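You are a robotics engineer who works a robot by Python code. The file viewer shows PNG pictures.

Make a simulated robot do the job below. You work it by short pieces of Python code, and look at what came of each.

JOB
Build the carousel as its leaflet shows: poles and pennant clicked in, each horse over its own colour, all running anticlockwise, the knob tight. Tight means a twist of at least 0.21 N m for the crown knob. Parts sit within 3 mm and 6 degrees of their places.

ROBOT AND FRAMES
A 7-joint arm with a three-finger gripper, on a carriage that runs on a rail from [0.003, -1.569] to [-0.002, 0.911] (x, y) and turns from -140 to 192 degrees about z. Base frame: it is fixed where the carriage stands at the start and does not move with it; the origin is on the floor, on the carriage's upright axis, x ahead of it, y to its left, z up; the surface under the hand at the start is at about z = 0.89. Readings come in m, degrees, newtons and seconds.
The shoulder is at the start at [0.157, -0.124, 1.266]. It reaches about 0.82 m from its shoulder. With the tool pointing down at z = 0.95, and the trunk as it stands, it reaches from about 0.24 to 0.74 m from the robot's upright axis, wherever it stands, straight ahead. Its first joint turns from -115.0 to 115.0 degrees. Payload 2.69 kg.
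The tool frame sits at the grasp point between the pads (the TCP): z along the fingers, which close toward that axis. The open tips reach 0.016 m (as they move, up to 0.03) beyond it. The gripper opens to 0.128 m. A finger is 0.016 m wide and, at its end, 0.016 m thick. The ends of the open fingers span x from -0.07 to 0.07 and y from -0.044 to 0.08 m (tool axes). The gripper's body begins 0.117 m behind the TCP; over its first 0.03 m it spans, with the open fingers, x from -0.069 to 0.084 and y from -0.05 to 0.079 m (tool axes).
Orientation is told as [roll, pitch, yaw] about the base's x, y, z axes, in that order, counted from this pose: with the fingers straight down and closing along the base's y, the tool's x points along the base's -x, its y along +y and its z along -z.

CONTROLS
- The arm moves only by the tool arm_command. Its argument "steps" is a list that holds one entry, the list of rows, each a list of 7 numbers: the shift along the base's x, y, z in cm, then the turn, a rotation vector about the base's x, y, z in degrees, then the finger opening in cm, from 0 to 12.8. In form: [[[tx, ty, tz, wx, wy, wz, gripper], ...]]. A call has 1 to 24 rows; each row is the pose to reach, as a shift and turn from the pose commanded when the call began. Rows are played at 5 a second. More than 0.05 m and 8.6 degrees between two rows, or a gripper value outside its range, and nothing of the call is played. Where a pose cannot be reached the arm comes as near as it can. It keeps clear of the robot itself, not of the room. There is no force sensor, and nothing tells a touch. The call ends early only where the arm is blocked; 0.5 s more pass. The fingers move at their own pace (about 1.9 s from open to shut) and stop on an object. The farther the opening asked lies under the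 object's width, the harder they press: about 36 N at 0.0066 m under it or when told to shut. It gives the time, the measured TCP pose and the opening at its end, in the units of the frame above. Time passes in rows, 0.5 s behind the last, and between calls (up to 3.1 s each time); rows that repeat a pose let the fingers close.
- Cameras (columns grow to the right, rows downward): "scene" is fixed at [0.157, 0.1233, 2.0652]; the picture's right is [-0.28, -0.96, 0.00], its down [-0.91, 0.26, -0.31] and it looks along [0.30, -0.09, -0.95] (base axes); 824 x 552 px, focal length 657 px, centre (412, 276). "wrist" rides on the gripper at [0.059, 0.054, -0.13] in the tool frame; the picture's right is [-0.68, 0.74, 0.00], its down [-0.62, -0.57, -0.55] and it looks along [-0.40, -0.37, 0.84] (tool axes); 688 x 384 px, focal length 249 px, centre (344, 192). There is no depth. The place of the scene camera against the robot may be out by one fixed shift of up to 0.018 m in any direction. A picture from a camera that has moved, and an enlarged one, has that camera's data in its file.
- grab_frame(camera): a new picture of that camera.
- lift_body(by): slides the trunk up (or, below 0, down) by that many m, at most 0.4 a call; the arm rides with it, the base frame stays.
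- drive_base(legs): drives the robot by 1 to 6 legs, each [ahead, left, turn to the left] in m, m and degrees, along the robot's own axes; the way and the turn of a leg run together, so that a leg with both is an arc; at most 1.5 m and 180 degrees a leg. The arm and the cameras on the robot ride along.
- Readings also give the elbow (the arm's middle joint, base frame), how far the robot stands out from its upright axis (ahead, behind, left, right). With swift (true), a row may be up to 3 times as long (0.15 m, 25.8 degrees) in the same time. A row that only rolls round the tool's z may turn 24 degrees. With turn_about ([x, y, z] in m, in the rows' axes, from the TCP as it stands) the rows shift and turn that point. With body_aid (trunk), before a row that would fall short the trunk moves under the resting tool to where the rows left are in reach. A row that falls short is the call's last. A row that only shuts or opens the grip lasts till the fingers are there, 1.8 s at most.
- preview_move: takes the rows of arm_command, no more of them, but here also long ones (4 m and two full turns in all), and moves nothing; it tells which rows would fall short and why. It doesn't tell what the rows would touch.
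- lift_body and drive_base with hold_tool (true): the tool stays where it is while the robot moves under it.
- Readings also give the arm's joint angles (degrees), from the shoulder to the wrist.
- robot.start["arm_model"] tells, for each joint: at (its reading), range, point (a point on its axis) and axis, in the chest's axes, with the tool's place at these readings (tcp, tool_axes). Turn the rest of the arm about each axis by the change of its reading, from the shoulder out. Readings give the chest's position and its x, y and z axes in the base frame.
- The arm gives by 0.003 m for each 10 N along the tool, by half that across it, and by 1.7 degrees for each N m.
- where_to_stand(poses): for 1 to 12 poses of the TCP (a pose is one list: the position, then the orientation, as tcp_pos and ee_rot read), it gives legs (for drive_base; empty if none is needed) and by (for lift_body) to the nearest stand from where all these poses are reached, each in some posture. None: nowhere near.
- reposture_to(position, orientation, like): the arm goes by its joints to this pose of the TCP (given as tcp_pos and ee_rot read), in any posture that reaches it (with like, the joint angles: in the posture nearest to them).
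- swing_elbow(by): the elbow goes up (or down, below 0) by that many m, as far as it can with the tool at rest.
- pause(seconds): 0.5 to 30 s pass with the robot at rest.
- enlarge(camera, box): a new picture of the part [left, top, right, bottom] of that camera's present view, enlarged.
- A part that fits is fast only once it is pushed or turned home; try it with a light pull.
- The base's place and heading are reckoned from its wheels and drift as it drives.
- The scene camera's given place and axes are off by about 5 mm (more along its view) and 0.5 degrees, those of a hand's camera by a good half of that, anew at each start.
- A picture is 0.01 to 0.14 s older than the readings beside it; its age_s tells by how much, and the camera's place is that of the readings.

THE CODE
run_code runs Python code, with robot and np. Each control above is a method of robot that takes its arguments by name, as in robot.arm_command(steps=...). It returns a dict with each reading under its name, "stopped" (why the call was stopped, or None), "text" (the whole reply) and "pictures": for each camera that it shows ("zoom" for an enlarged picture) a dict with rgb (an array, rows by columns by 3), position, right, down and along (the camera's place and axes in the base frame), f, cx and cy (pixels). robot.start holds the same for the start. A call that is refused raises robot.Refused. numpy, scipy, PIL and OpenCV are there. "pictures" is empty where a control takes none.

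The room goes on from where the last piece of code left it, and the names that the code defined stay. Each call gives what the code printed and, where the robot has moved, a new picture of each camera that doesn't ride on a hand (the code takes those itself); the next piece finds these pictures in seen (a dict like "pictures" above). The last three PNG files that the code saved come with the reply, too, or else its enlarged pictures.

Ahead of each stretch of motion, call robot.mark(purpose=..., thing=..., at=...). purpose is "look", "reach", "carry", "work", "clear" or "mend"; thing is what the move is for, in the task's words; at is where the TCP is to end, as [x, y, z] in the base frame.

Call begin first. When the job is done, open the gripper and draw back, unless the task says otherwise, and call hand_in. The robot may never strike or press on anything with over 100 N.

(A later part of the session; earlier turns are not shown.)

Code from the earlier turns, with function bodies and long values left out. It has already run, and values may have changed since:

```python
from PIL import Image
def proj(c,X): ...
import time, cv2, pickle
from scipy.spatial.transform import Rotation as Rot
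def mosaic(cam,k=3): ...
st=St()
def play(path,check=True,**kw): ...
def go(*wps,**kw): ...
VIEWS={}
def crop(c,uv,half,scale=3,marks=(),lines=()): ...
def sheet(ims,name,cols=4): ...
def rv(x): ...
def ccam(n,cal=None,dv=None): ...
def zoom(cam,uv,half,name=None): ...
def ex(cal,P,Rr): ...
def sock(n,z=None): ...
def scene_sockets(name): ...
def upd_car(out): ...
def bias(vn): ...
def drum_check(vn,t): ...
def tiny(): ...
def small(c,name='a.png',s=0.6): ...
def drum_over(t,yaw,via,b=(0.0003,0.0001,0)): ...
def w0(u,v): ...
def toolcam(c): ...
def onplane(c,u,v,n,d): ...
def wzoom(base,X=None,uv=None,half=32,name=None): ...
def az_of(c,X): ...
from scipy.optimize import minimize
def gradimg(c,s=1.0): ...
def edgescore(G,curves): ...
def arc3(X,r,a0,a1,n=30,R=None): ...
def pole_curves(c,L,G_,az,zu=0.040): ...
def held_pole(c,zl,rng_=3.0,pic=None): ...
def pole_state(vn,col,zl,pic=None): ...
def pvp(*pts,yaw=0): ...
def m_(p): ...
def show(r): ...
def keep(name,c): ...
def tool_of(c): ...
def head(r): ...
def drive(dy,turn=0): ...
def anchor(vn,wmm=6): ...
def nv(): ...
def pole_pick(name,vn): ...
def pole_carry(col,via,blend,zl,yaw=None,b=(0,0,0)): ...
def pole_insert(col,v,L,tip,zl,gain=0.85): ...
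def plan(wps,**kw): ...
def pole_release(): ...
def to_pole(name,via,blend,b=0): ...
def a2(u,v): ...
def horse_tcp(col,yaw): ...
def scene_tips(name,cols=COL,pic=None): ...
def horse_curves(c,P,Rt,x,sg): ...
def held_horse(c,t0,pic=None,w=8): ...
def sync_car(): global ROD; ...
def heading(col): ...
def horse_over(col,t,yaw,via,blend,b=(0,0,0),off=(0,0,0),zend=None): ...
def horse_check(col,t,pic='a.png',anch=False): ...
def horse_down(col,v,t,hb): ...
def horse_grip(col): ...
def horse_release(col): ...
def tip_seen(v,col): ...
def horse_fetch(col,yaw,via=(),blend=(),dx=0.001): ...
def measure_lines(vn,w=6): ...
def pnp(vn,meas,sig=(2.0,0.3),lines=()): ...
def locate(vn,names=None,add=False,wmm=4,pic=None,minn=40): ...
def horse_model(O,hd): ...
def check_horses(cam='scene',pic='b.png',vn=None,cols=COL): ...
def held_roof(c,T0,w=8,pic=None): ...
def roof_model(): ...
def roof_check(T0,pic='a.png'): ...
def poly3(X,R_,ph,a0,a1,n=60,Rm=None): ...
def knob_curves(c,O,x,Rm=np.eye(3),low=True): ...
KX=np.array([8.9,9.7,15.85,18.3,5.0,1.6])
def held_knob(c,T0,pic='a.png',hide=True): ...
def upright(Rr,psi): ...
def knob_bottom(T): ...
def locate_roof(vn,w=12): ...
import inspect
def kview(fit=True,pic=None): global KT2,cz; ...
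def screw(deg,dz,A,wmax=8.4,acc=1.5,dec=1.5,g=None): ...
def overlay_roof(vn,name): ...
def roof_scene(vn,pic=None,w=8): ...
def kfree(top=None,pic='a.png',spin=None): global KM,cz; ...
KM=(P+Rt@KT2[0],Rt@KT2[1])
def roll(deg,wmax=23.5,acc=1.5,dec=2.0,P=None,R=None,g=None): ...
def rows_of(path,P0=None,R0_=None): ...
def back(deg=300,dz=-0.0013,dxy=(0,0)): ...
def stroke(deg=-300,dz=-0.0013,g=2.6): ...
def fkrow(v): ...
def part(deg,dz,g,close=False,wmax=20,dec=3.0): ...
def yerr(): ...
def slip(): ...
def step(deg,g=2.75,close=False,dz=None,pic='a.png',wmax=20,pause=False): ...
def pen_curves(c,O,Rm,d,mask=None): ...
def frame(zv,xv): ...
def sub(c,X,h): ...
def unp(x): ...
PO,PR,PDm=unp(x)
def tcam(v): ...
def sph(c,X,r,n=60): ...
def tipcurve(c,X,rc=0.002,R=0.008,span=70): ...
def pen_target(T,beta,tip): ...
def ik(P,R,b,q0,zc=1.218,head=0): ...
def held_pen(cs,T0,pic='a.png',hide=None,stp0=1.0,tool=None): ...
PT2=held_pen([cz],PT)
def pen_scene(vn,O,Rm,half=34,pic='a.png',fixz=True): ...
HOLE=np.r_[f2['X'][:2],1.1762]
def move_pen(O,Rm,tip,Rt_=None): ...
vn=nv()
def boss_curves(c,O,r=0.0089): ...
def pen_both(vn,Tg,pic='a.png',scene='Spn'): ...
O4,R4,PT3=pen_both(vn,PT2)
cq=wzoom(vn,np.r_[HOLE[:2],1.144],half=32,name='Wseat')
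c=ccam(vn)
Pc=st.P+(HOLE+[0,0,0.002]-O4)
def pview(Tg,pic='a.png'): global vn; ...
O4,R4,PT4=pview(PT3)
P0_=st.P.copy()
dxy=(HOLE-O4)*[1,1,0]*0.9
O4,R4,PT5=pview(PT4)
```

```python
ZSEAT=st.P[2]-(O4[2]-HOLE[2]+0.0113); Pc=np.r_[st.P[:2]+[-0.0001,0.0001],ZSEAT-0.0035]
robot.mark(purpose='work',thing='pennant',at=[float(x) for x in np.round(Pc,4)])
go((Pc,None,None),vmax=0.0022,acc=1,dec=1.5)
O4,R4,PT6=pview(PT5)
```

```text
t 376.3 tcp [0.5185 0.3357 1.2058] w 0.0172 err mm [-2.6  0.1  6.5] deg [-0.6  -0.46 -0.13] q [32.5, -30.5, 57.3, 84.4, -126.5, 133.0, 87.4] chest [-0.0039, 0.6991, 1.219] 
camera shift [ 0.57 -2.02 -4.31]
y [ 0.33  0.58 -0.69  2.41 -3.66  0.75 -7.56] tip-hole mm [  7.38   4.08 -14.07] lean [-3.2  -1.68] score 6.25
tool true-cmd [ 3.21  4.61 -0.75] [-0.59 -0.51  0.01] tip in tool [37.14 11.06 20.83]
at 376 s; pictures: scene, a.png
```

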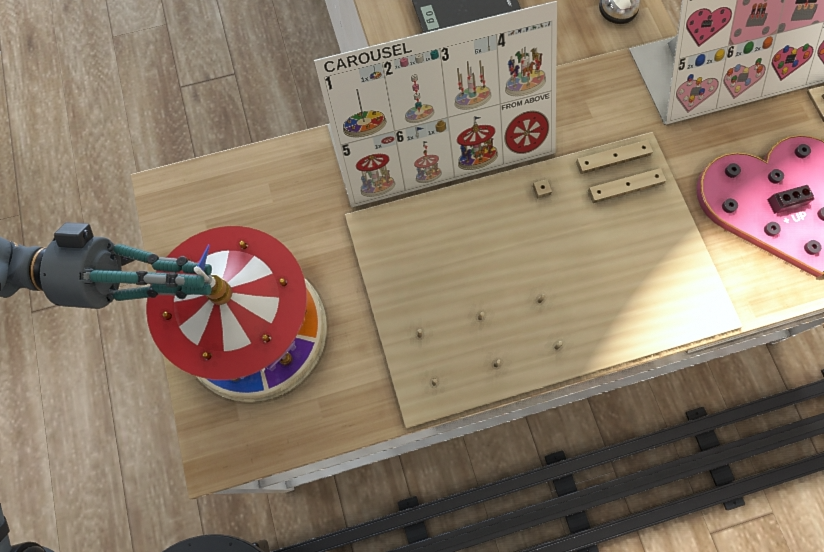

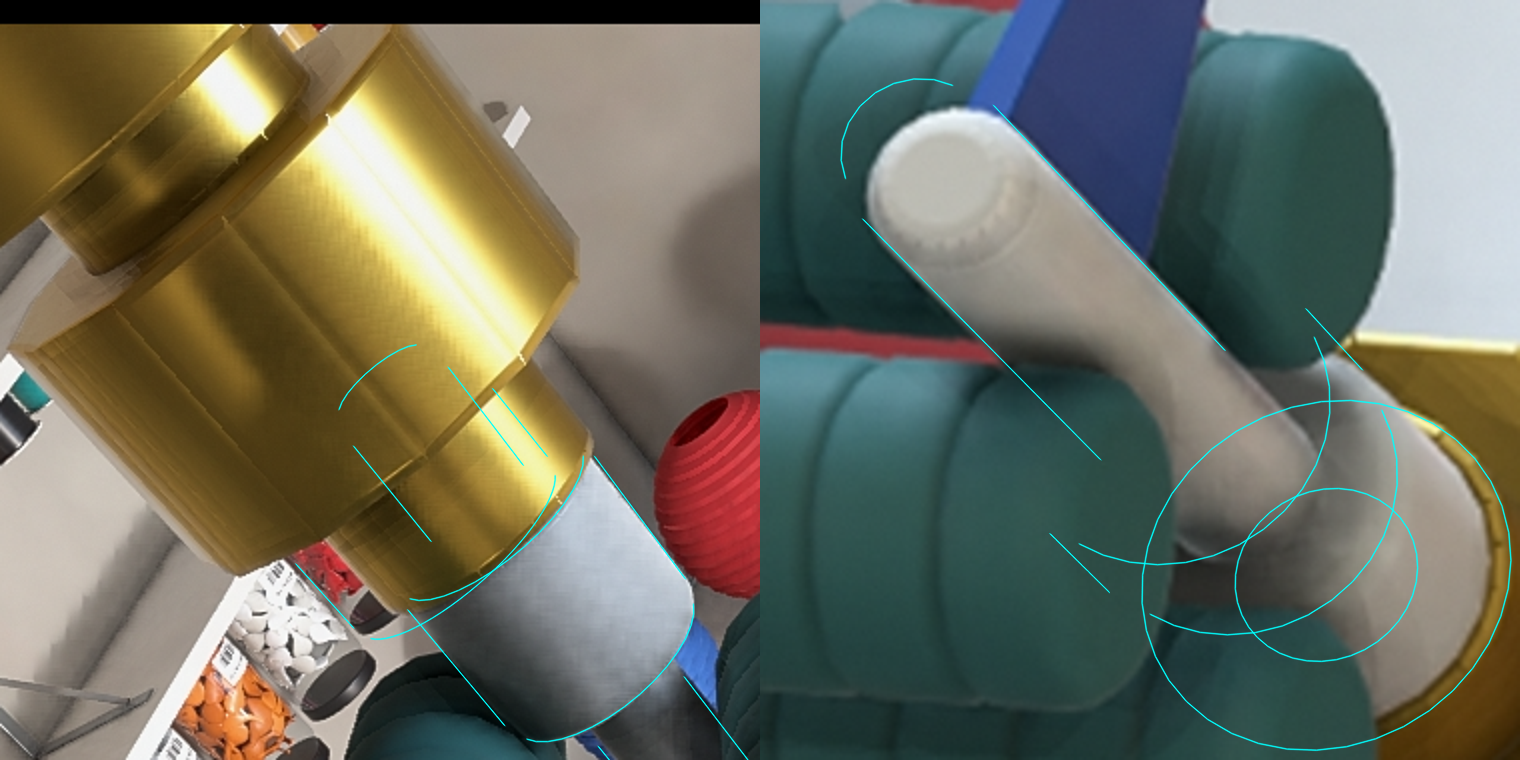

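```python
def seat_view(vn,Tg,prior,pic='a.png',rng_=2.5):
    c=ccam(vn); P,Rt=c['tool']; Opt=P+Rt@Tg[0]; cz=wzoom(vn,Opt+[0,0,0.012],half=32); H=HOLE-np.array(prior)/1000
    ray_=H-cz['position']; ray_/=np.linalg.norm(ray_); a=np.cross(ray_,[0,0,1.]); a/=np.linalg.norm(a); b=np.cross(a,ray_)
    def kc(O):
        cp=cz['position']-O; az=np.degrees(np.arctan2(cp[1],cp[0])); return boss_curves(cz,O)+[proj(cz,poly3(O-[0,0,h],KX[2]/1000,KSP,az-70,az+70,50,np.eye(3))) for h in(0.0097,0.028)]
    G=gradimg(cz,2); best=max(((edgescore(G,kc(H+(i*a+j*b)/1000)),i,j) for i in np.arange(-rng_,rng_+.01,0.25) for j in np.arange(-rng_,rng_+.01,0.25))); x=np.array(best[1:])
    G=gradimg(cz,1.2); x=minimize(lambda x:-edgescore(G,boss_curves(cz,H+(x[0]*a+x[1]*b)/1000)),x,method='Nelder-Mead',options=dict(initial_simplex=x+np.array([[0,0],[.1,0],[0,.1]]))).x; Hs=H+(x[0]*a+x[1]*b)/1000
    Rm=Rt@Tg[1]
    def pc(O):
        C=pen_curves(cz,O,Rm,PDm); return [C[2],C[3],C[7]]
    y=minimize(lambda y:-edgescore(G,pc(Opt+(y[0]*a+y[1]*b)/1000)),np.zeros(2),method='Nelder-Mead',options=dict(initial_simplex=np.array([[0,0],[.3,0],[0,.3]]))).x; Os=Opt+(y[0]*a+y[1]*b)/1000
    d=Os-Hs; d=d-ray_*(d[:2]@ray_[:2])/(ray_[:2]@ray_[:2])
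    print('knob shift',np.round(x,2),'slip in hand',np.round(y,2),'tip-hole',np.round(d*1000,2),'tool z true-cmd',round((P[2]-st.P[2]+(HOLE-Hs)[2])*1000,2))
    Image.fromarray(crop(cz,proj(cz,Hs),180,2.4,lines=pc(Os)+kc(Hs))).save(pic); Image.fromarray(crop(cz,proj(cz,Hs),180,2.4)).save('b.png'); return d
KSP=(np.degrees(np.arctan2(KM[1][1,0],KM[1][0,0]))+KX[5]*0)%30; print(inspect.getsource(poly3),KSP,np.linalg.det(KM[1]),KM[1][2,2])
KSP=(np.degrees(np.arctan2(KM[1][1,0],KM[1][0,0]))+KX[5])%30
d=seat_view(vn,PT4,[-0.6,-0.5,-3.4])
for a_,b_ in(('W23','W24'),('W29','W30'),('W33','W34'),('W38','W39'),('W43','W44'),('W48','W49')):
    ra,rb=VIEWS[a_]['read'],VIEWS[b_]['read']; print(a_,np.round((VIEWS[b_]['cmd'][0]-VIEWS[a_]['cmd'][0])*1000,1),np.round(np.array(rb['joint angles'])-ra['joint angles'],1),np.round((np.array(rb['chest position'])-ra['chest position'])*1000,1),np.round((np.array(rb['chest axes'])-ra['chest axes'])[0],4))
print(st.log[-2][3]['chest axes'],st.last['chest axes'])
```

```text
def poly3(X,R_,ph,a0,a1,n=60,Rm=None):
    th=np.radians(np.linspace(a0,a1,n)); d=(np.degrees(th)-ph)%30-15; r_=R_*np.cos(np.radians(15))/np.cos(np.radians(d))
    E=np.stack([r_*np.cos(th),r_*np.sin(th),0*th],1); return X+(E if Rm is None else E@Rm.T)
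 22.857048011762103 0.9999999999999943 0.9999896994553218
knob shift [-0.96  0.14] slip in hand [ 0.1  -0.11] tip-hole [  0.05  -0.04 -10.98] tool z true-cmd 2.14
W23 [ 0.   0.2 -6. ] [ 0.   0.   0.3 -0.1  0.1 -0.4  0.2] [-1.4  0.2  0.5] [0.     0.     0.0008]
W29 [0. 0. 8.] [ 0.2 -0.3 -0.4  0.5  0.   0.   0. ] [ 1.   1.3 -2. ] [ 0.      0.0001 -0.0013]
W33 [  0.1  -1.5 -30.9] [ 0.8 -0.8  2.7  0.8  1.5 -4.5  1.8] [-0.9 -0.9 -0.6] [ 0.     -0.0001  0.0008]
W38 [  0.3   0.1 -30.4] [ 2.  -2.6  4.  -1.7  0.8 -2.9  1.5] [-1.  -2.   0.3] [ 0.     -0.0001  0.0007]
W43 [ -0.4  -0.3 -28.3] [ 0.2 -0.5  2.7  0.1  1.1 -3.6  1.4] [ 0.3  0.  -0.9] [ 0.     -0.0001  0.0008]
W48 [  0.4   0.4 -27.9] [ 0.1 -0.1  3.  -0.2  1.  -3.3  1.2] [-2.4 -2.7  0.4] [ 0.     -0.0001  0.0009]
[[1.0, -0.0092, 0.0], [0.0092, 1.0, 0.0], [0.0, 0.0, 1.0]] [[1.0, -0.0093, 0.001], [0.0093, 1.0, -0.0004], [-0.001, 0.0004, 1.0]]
at 376 s; pictures: a.png, b.png
```

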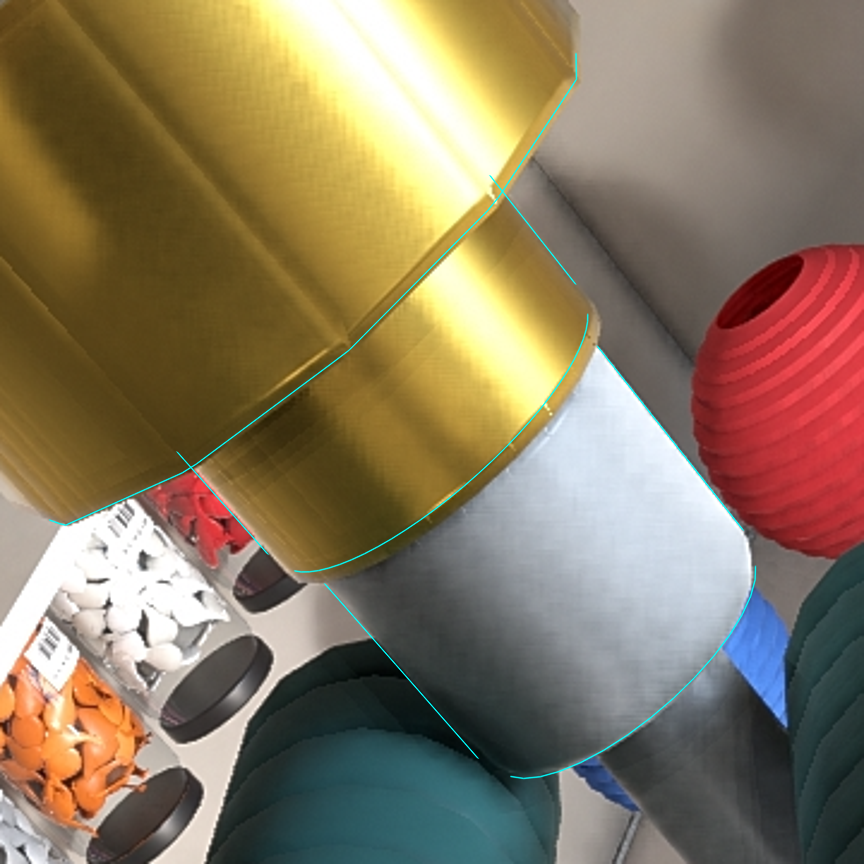

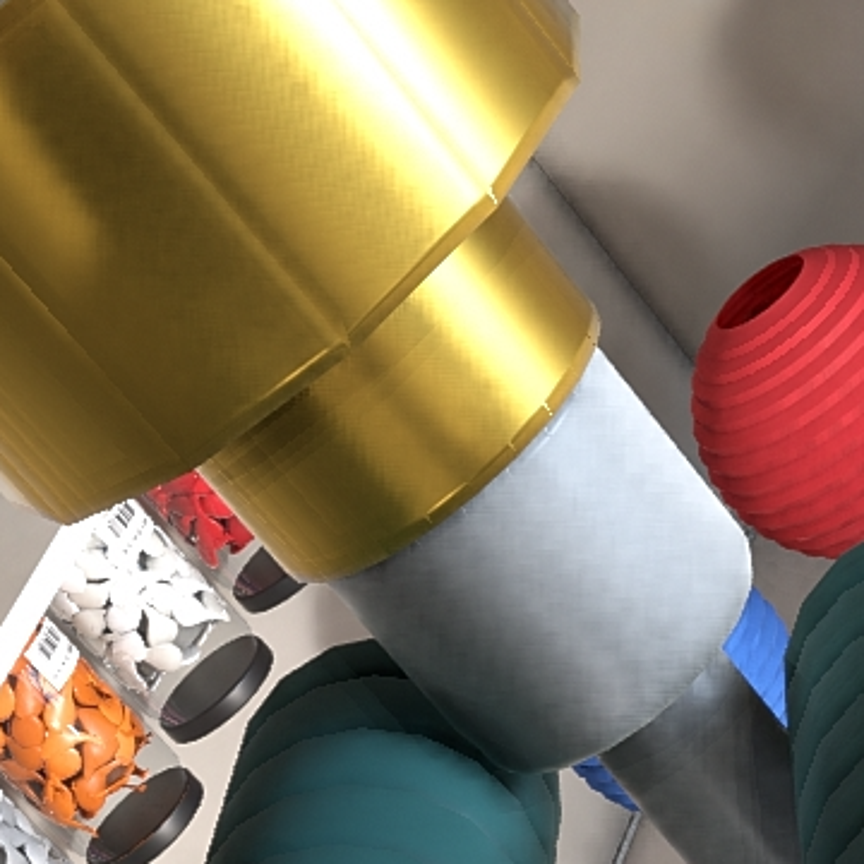

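```python
Pc=st.P+[0,0,0.0054]
robot.mark(purpose='work',thing='pennant',at=[float(x) for x in np.round(Pc,4)])
r=go((Pc,None,None),vmax=0.002,acc=1,dec=1.5); print(r['chest axes'])
vn=nv(); c=keep(vn,mosaic('wrist',3)); c['free']=False
d=seat_view(vn,PT4,[-0.6,-0.5,-3.4])
```

```text
t 377.5 tcp [0.5192 0.3362 1.2077] w 0.0172 err mm [-1.9  0.6  3. ] deg [ 0.08 -0.54 -0.08] q [32.5, -30.5, 56.4, 84.6, -125.8, 132.6, 86.9] chest [-0.0033, 0.6993, 1.2191] 
[[1.0, -0.0092, 0.0003], [0.0092, 1.0, 0.0], [-0.0003, 0.0, 1.0]]
knob shift [-0.65  0.22] slip in hand [-0.1  -0.32] tip-hole [-0.  0. -9.] tool z true-cmd -1.02
at 378 s; pictures: scene, a.png, b.png
```

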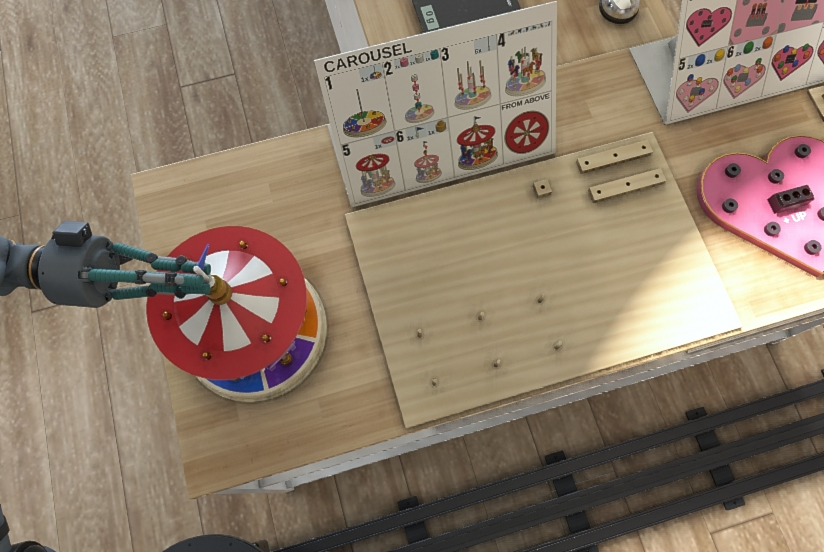

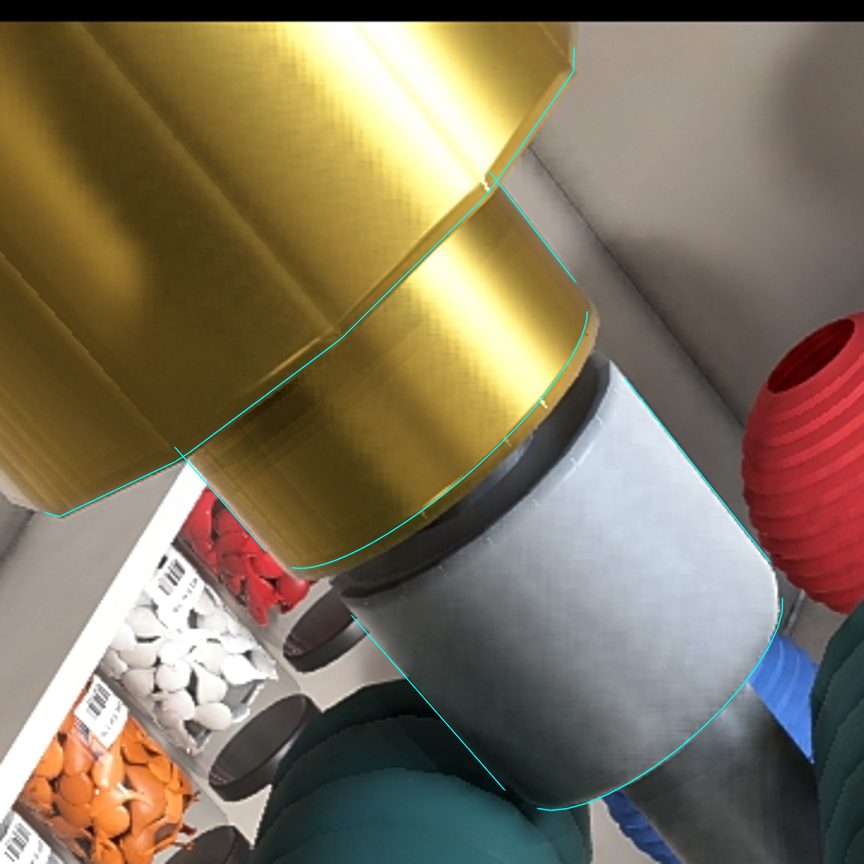

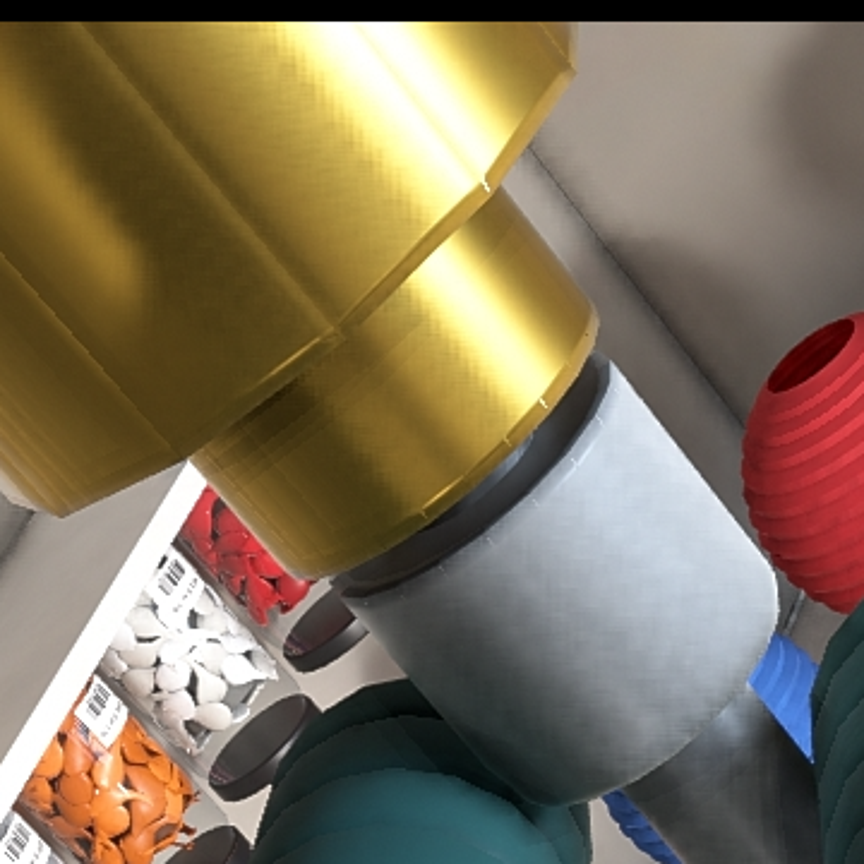

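```python
Pc=st.P+[0,0,0.0115]
robot.mark(purpose='work',thing='pennant',at=[float(x) for x in np.round(Pc,4)])
r=go((Pc,None,None),vmax=0.004,acc=1,dec=1.5); print(r['chest axes'])
O4,R4,PT7=pview(PT4)
```

```text
t 378.7 tcp [0.5188 0.3367 1.2194] w 0.0172 err mm [-2.3  1.1  3.2] deg [ 0.12 -0.64 -0.18] q [32.2, -30.1, 54.7, 85.0, -126.4, 132.9, 85.4] chest [-0.0031, 0.6993, 1.2191] 
[[1.0, -0.0092, 0.0001], [0.0092, 1.0, 0.0], [-0.0001, 0.0001, 1.0]]
camera shift [-0.69 -0.72 -5.25]
y [ 0.12 -0.06 -0.31 -0.61  0.08  0.68 -1.28] tip-hole mm [0.46 0.3  1.08] lean [0.37 0.51] score 7.44
tool true-cmd [-2.28  1.95 -2.49] [ 0.16 -0.64 -0.2 ] tip in tool [37.04 10.33 22.87]
at 379 s; pictures: scene, a.png
```

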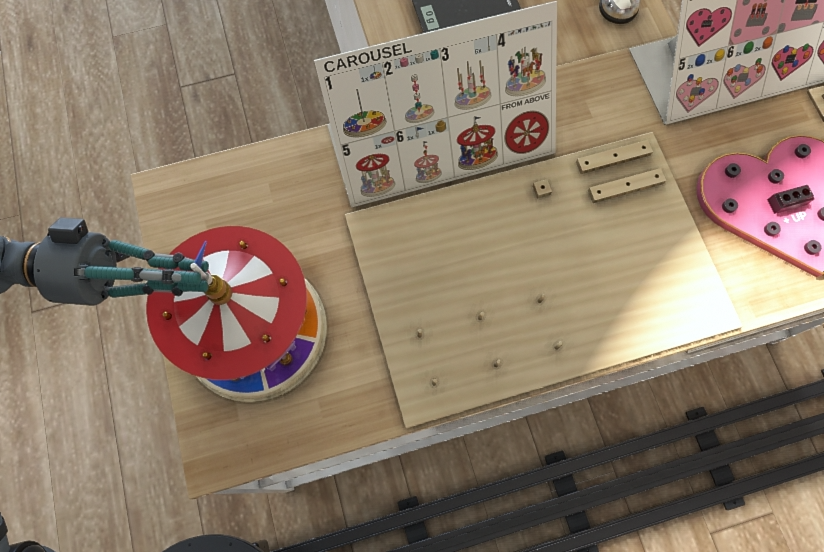

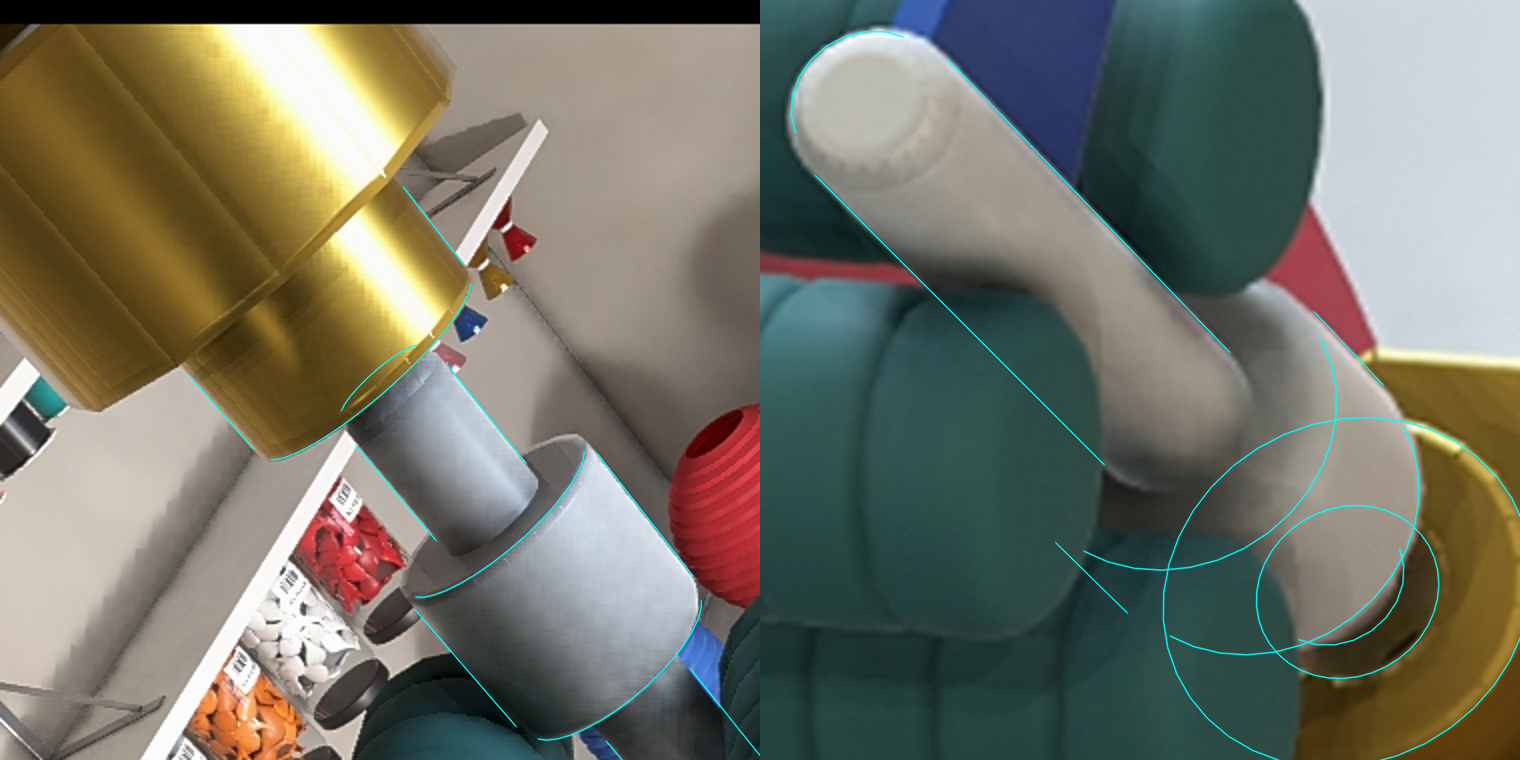

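```python
P0_=st.P.copy(); dxy=np.array([-0.00025,-0.00025,0]); zs=[0.7,2.5,5,8,11,13.5,15.5,17.2,18.6,19.4,19.7]
robot.mark(purpose='work',thing='pennant',at=[float(x) for x in np.round(P0_+dxy-[0,0,0.0197],4)])
r=play([(P0_+dxy-[0,0,z/1000],st.R,st.g) for z in zs]); print(r['chest axes'])
vn=nv(); c=keep(vn,mosaic('wrist',3)); c['free']=False
d=seat_view(vn,PT4,[-0.6,-0.5,-4.0])
```

```text
t 381.0 tcp [0.519  0.3359 1.2059] w 0.0172 err mm [-1.9  0.6  9.4] deg [-0.49 -0.75  0.16] q [32.5, -30.4, 57.3, 84.5, -126.3, 132.5, 87.7] chest [-0.0037, 0.7004, 1.2188] 
[[1.0, -0.0092, 0.0015], [0.0092, 1.0, -0.001], [-0.0015, 0.001, 1.0]]
knob shift [2.24 0.18] slip in hand [ 0.04 -0.31] tip-hole [  2.65  -2.02 -11.22] tool z true-cmd 4.9
at 381 s; pictures: scene, a.png, b.png
```

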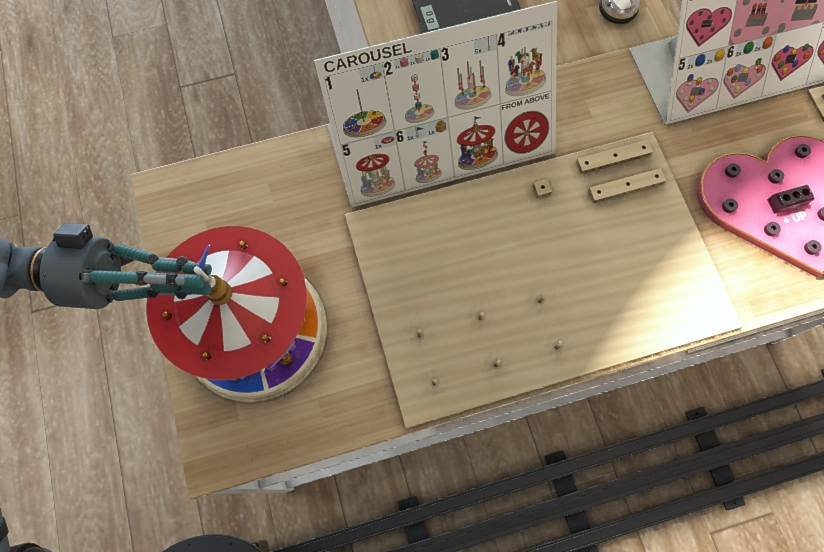

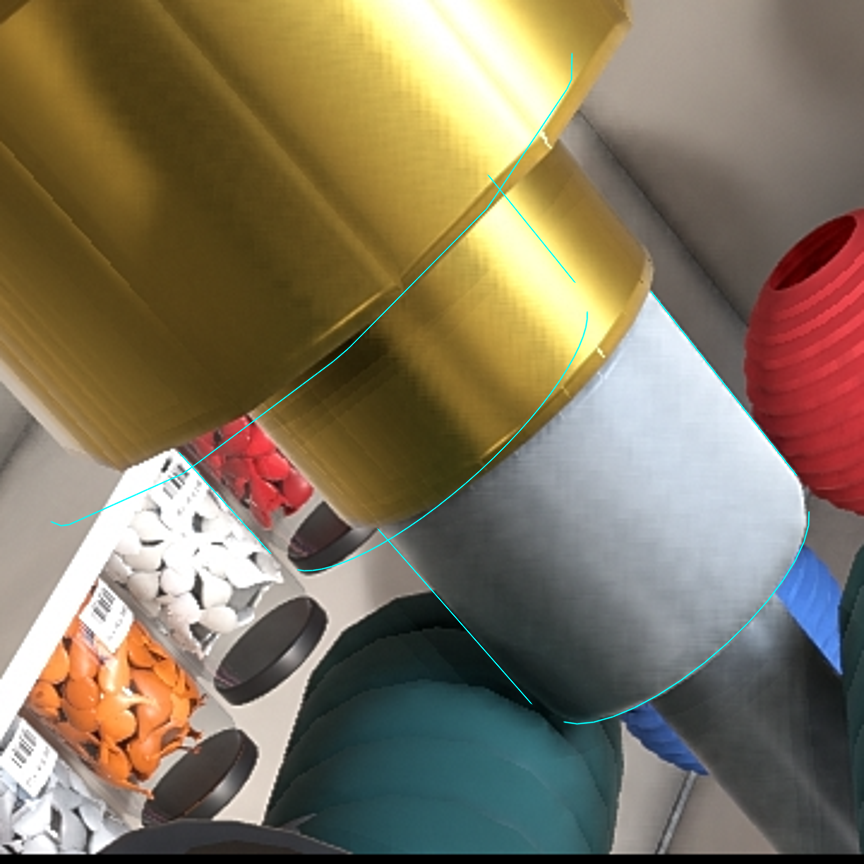

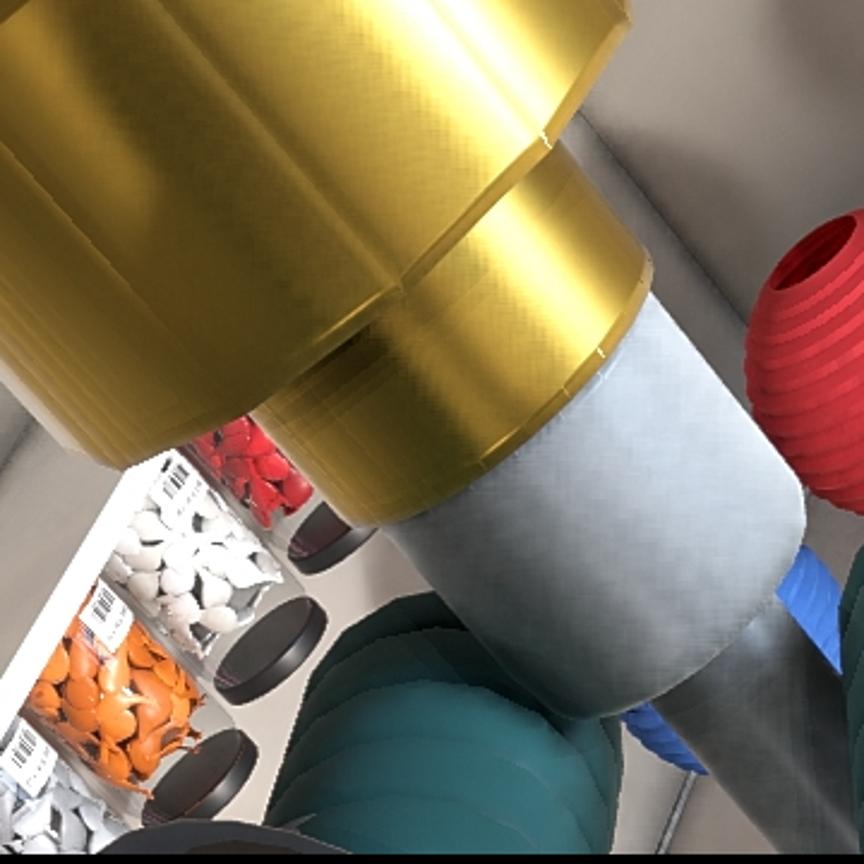

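```python
Pc=st.P+[0,0,0.0074]
robot.mark(purpose='work',thing='pennant',at=[float(x) for x in np.round(Pc,4)])
r=go((Pc,None,None),vmax=0.002,acc=1,dec=2); print(r['chest axes'])
vn=nv(); c=keep(vn,mosaic('wrist',3)); c['free']=False
d=seat_view(vn,PT4,[-0.2,-1.0,-4.0],rng_=1.5)
```

```text
t 382.4 tcp [0.519  0.3358 1.2063] w 0.0176 err mm [-1.9  0.5  2.4] deg [ 0.14 -0.23 -0.09] q [32.4, -30.3, 56.6, 84.9, -125.7, 132.4, 87.1] chest [-0.0019, 0.6983, 1.2182] 
[[1.0, -0.0092, -0.0001], [0.0092, 1.0, 0.0001], [0.0001, -0.0001, 1.0]]
knob shift [-0.8  -0.42] slip in hand [-0.2 -0.3] tip-hole [ -0.08   0.06 -10.89] tool z true-cmd -1.64
at 382 s; pictures: scene, a.png, b.png
```

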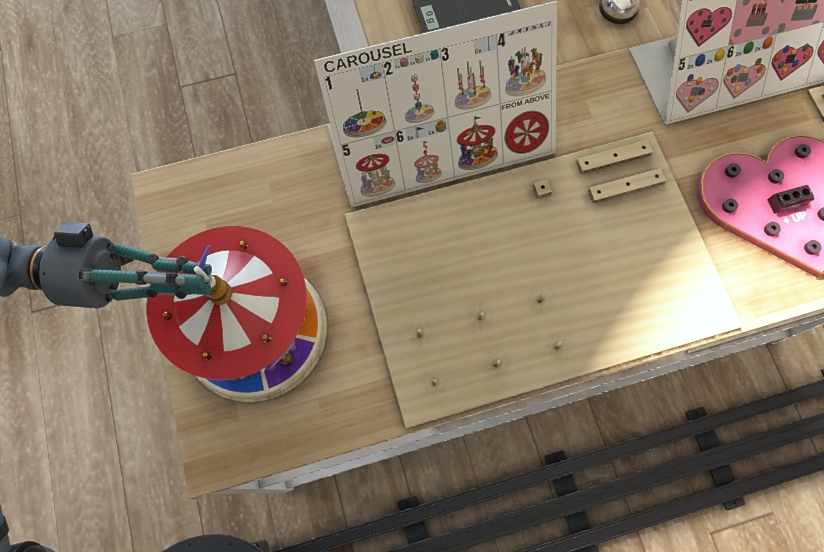

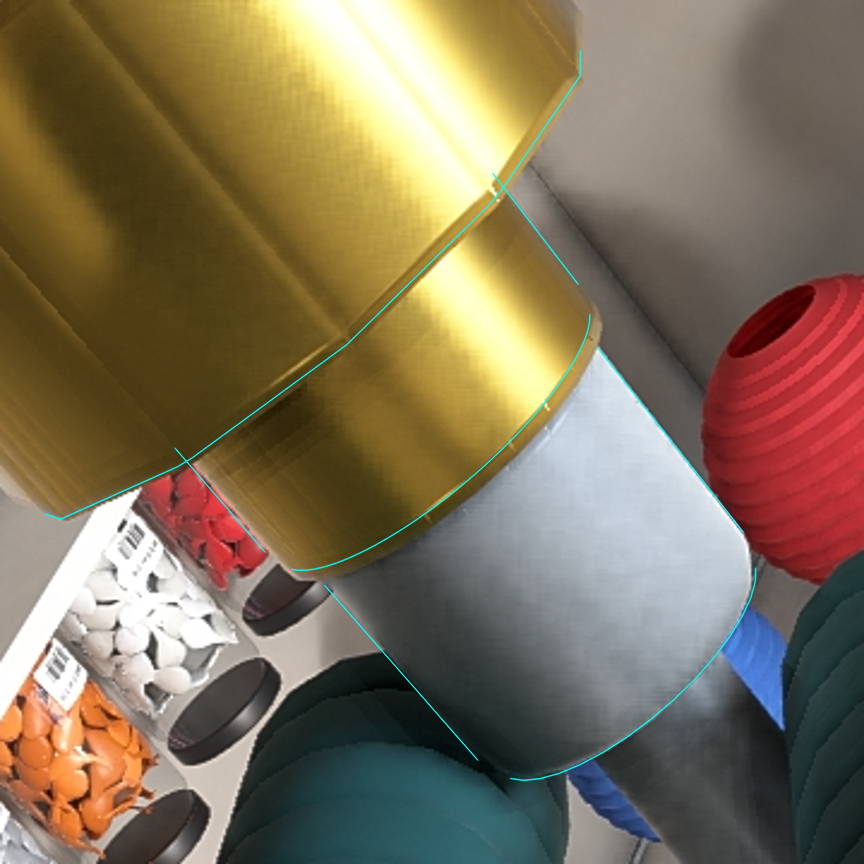

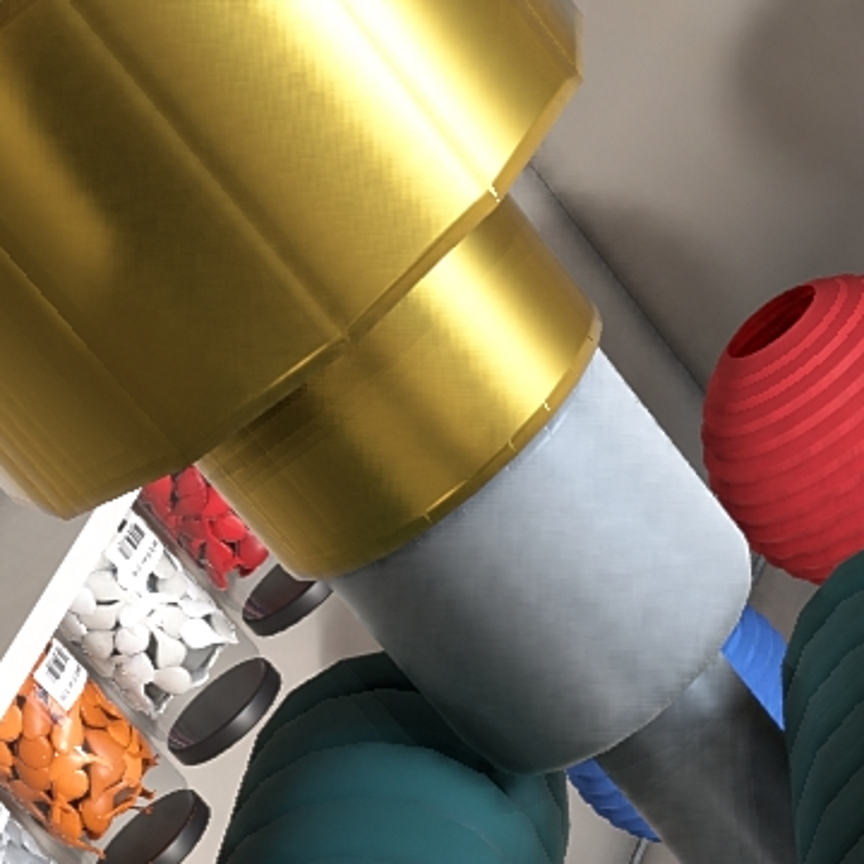

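```python
Pc=st.P+[0,0,0.0007]
r=play([(st.P+[0,0,0.00035],st.R,st.g),(Pc,st.R,st.g)]); print(r['chest axes'])
vn=nv(); c=keep(vn,mosaic('wrist',3)); c['free']=False
d=seat_view(vn,PT4,[-0.2,-1.0,-4.0],rng_=1.5)
```

```text
t 382.9 tcp [0.519  0.3358 1.2064] w 0.0176 err mm [-1.9  0.5  1.8] deg [ 0.2  -0.33 -0.19] q [32.4, -30.4, 56.5, 84.9, -125.6, 132.3, 87.2] chest [-0.0017, 0.6982, 1.2183] 
[[1.0, -0.0092, -0.0002], [0.0092, 1.0, 0.0002], [0.0002, -0.0002, 1.0]]
knob shift [-1.38  0.48] slip in hand [-0.22  0.15] tip-hole [ -0.08   0.06 -10.9 ] tool z true-cmd -2.99
at 383 s; pictures: scene, a.png, b.png
```

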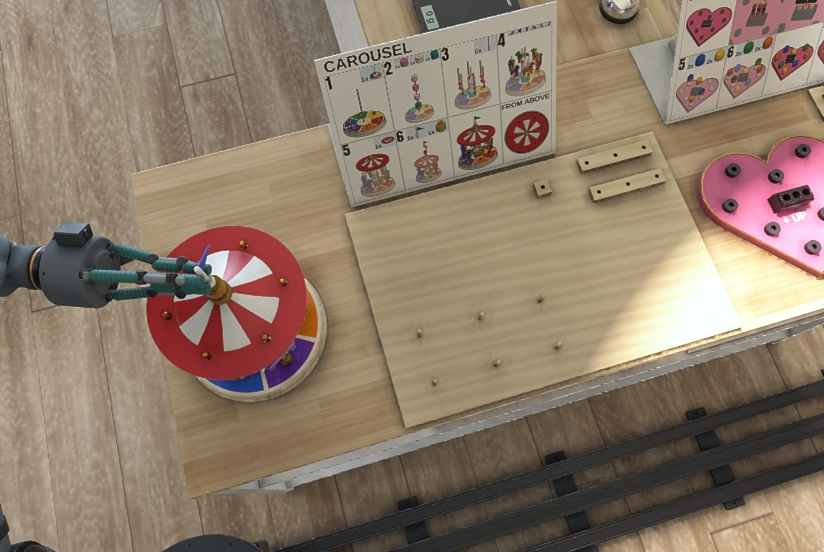

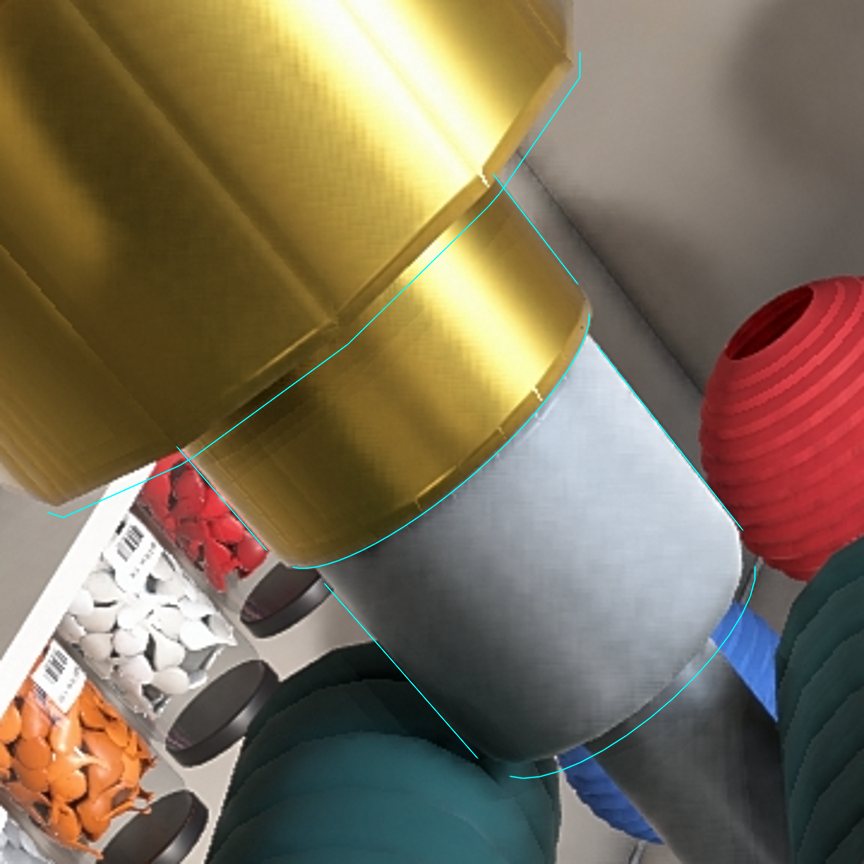

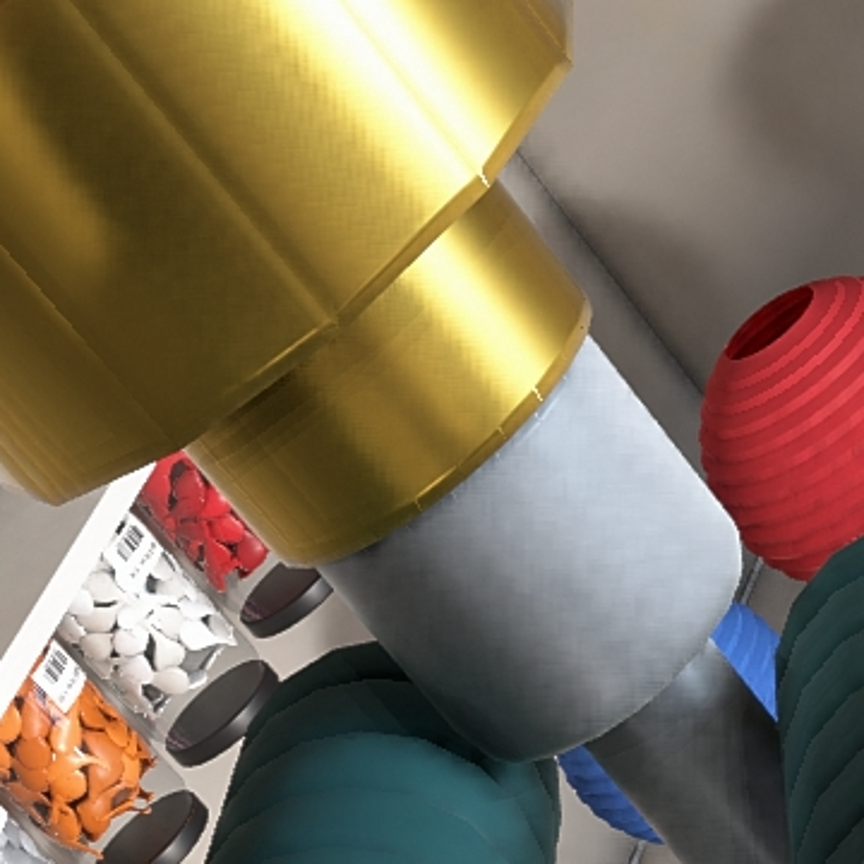

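```python
zt=st.R[:,2].copy(); zt[2]=0; zt/=np.linalg.norm(zt)
Pe=st.P-zt*0.13+[-0.02,0,0.06]
p=[(st.P,st.R,3.4)]+plan([(st.P-zt*0.045,st.R,3.8),(Pe,st.R,8.0)],g0=3.4,vmax=0.03,blend=0.02); print(len(p),Pe)
robot.mark(purpose='clear',thing='pennant',at=[float(x) for x in np.round(Pe,4)])
play(p)
z=zoom('scene',(232,308),100,'Sfin'); Image.fromarray(z['rgb']).save('a.png'); roof_scene('Sfin')
O5,R5=pen_scene('Spn',HOLE-[0,0,0.0114],rv([0,0,-27.5]),pic='b.png')
vn=nv(); c=keep(vn,mosaic('wrist',3)); Image.fromarray(c['rgb'][:700,300:1500]).save('c.png')
```

```text
9 [0.5489 0.4562 1.2646]
t 385.4 tcp [0.5474 0.4562 1.2659] w 0.0795 err mm [-1.5 -0.   1.3] deg [-0.06 -0.46 -0.27] q [12.9, -20.2, 50.4, 80.8, -135.7, 150.8, 64.8] chest [-0.0016, 0.6987, 1.2184] 
Sfin roof dx,dy,dyaw [-0.32 -0.37  0.02] inl 251 321
scene fit [ 0.11  0.09 -0.65  1.11  0.16] tip [0.514  0.3112 1.1648] lean [1.11 0.65] flag az -27.35 score 4.86
at 385 s; pictures: scene, a.png, b.png, c.png
```

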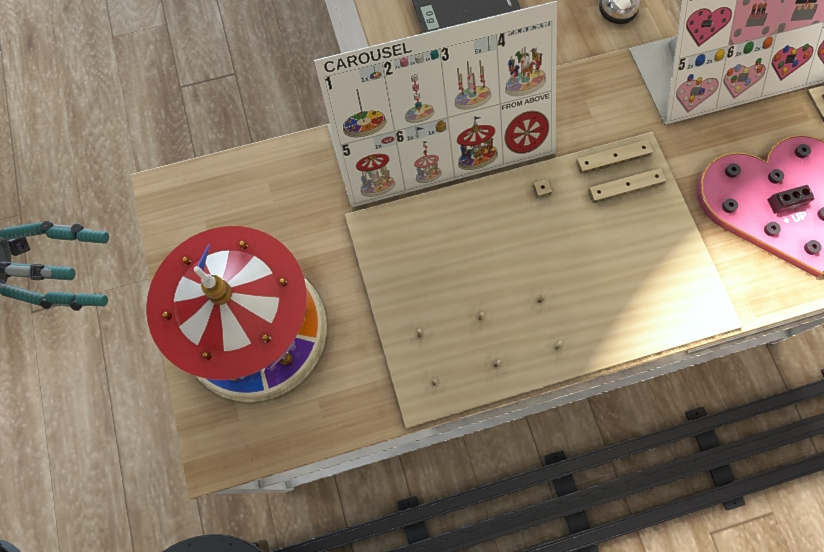

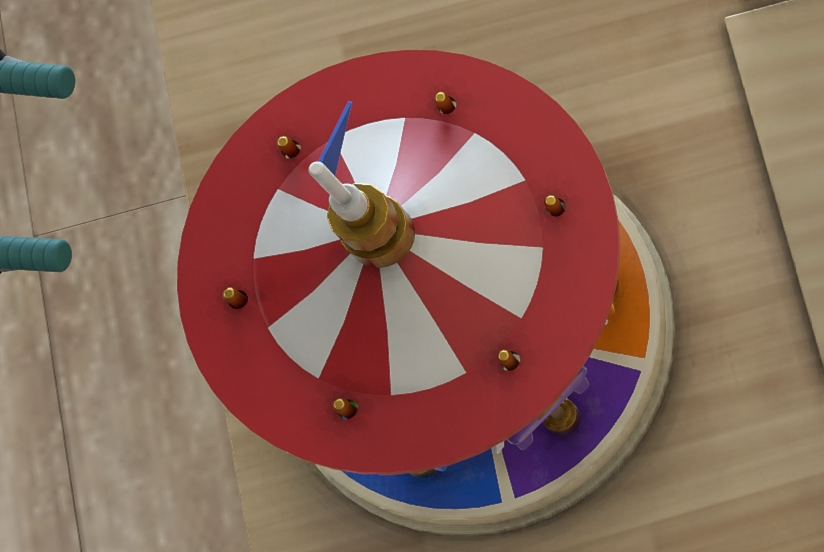

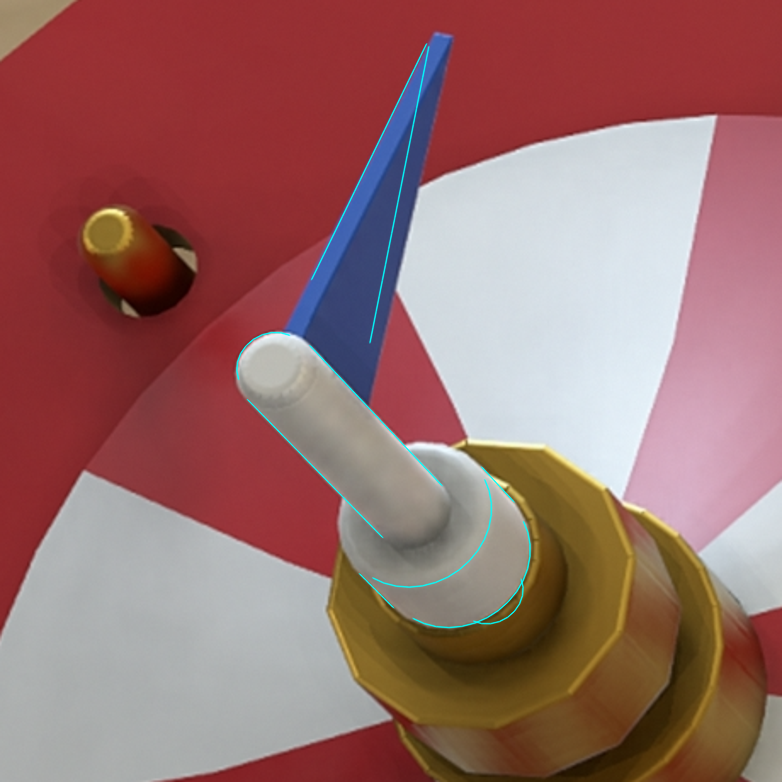

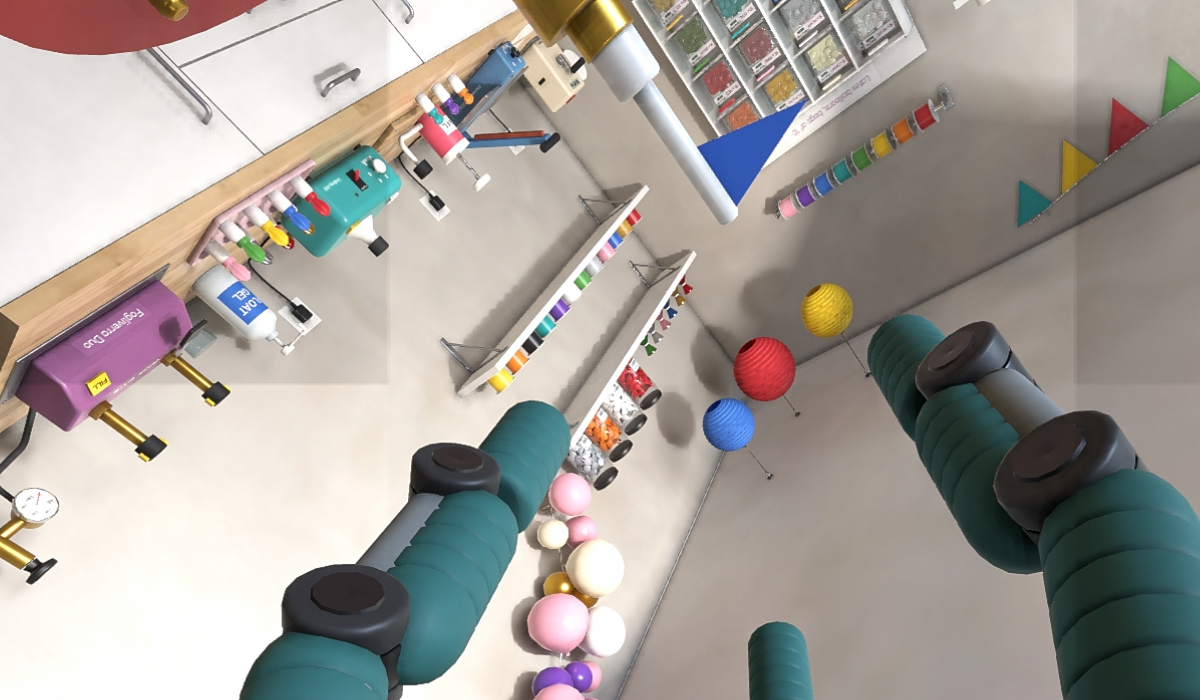

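```python
def kphase(c):
    G=gradimg(c,1.2); ps=np.arange(0,30,0.1); best=None
    for dx in np.arange(-0.6,0.61,0.3):
        for dy in np.arange(-0.6,0.61,0.3):
            sc=[edgescore(G,[proj(c,poly3(HOLE+[dx/1e3,dy/1e3,-0.0097],KX[2]/1000,p,150,400,120))]) for p in ps]; k=int(np.argmax(sc))
            if best is None or sc[k]>best[0]: best=(round(sc[k],2),round(ps[k],1),round(dx,1),round(dy,1))
    return best
zoom('scene',(213,284),18,'Skn2'); print('knob phase before/after pennant',kphase(ccam('Skn')),kphase(ccam('Skn2')))
zoom('scene',(280,362),30,'Shf'); ims=[]
X=sock('purple',0.97)
for v in('Sroof','Shf'):
    c=ccam(v); k=c['f']/657; h=int(28*k); ims.append(crop(c,proj(c,X),h,250/h)[:498,:498])
cq=wzoom(vn,HOLE+[0,0,0.006],half=22,name='Wfin'); ims.append(cv2.resize(cq['rgb'],None,fx=0.8,fy=0.8)[:498]); sheet(ims,'a.png',3)
s0=robot.start['pictures']['scene']['rgb']; s1=robot.grab_frame(camera='scene')['pictures']['scene']['rgb']; Image.fromarray(np.hstack([s0,s1])).save('b.png')
```

```text
knob phase before/after pennant (np.float64(3.96), np.float64(23.9), np.float64(-0.6), np.float64(0.0)) (np.float64(3.46), np.float64(24.6), np.float64(-0.3), np.float64(0.0))
at 385 s; pictures: a.png, b.png
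```

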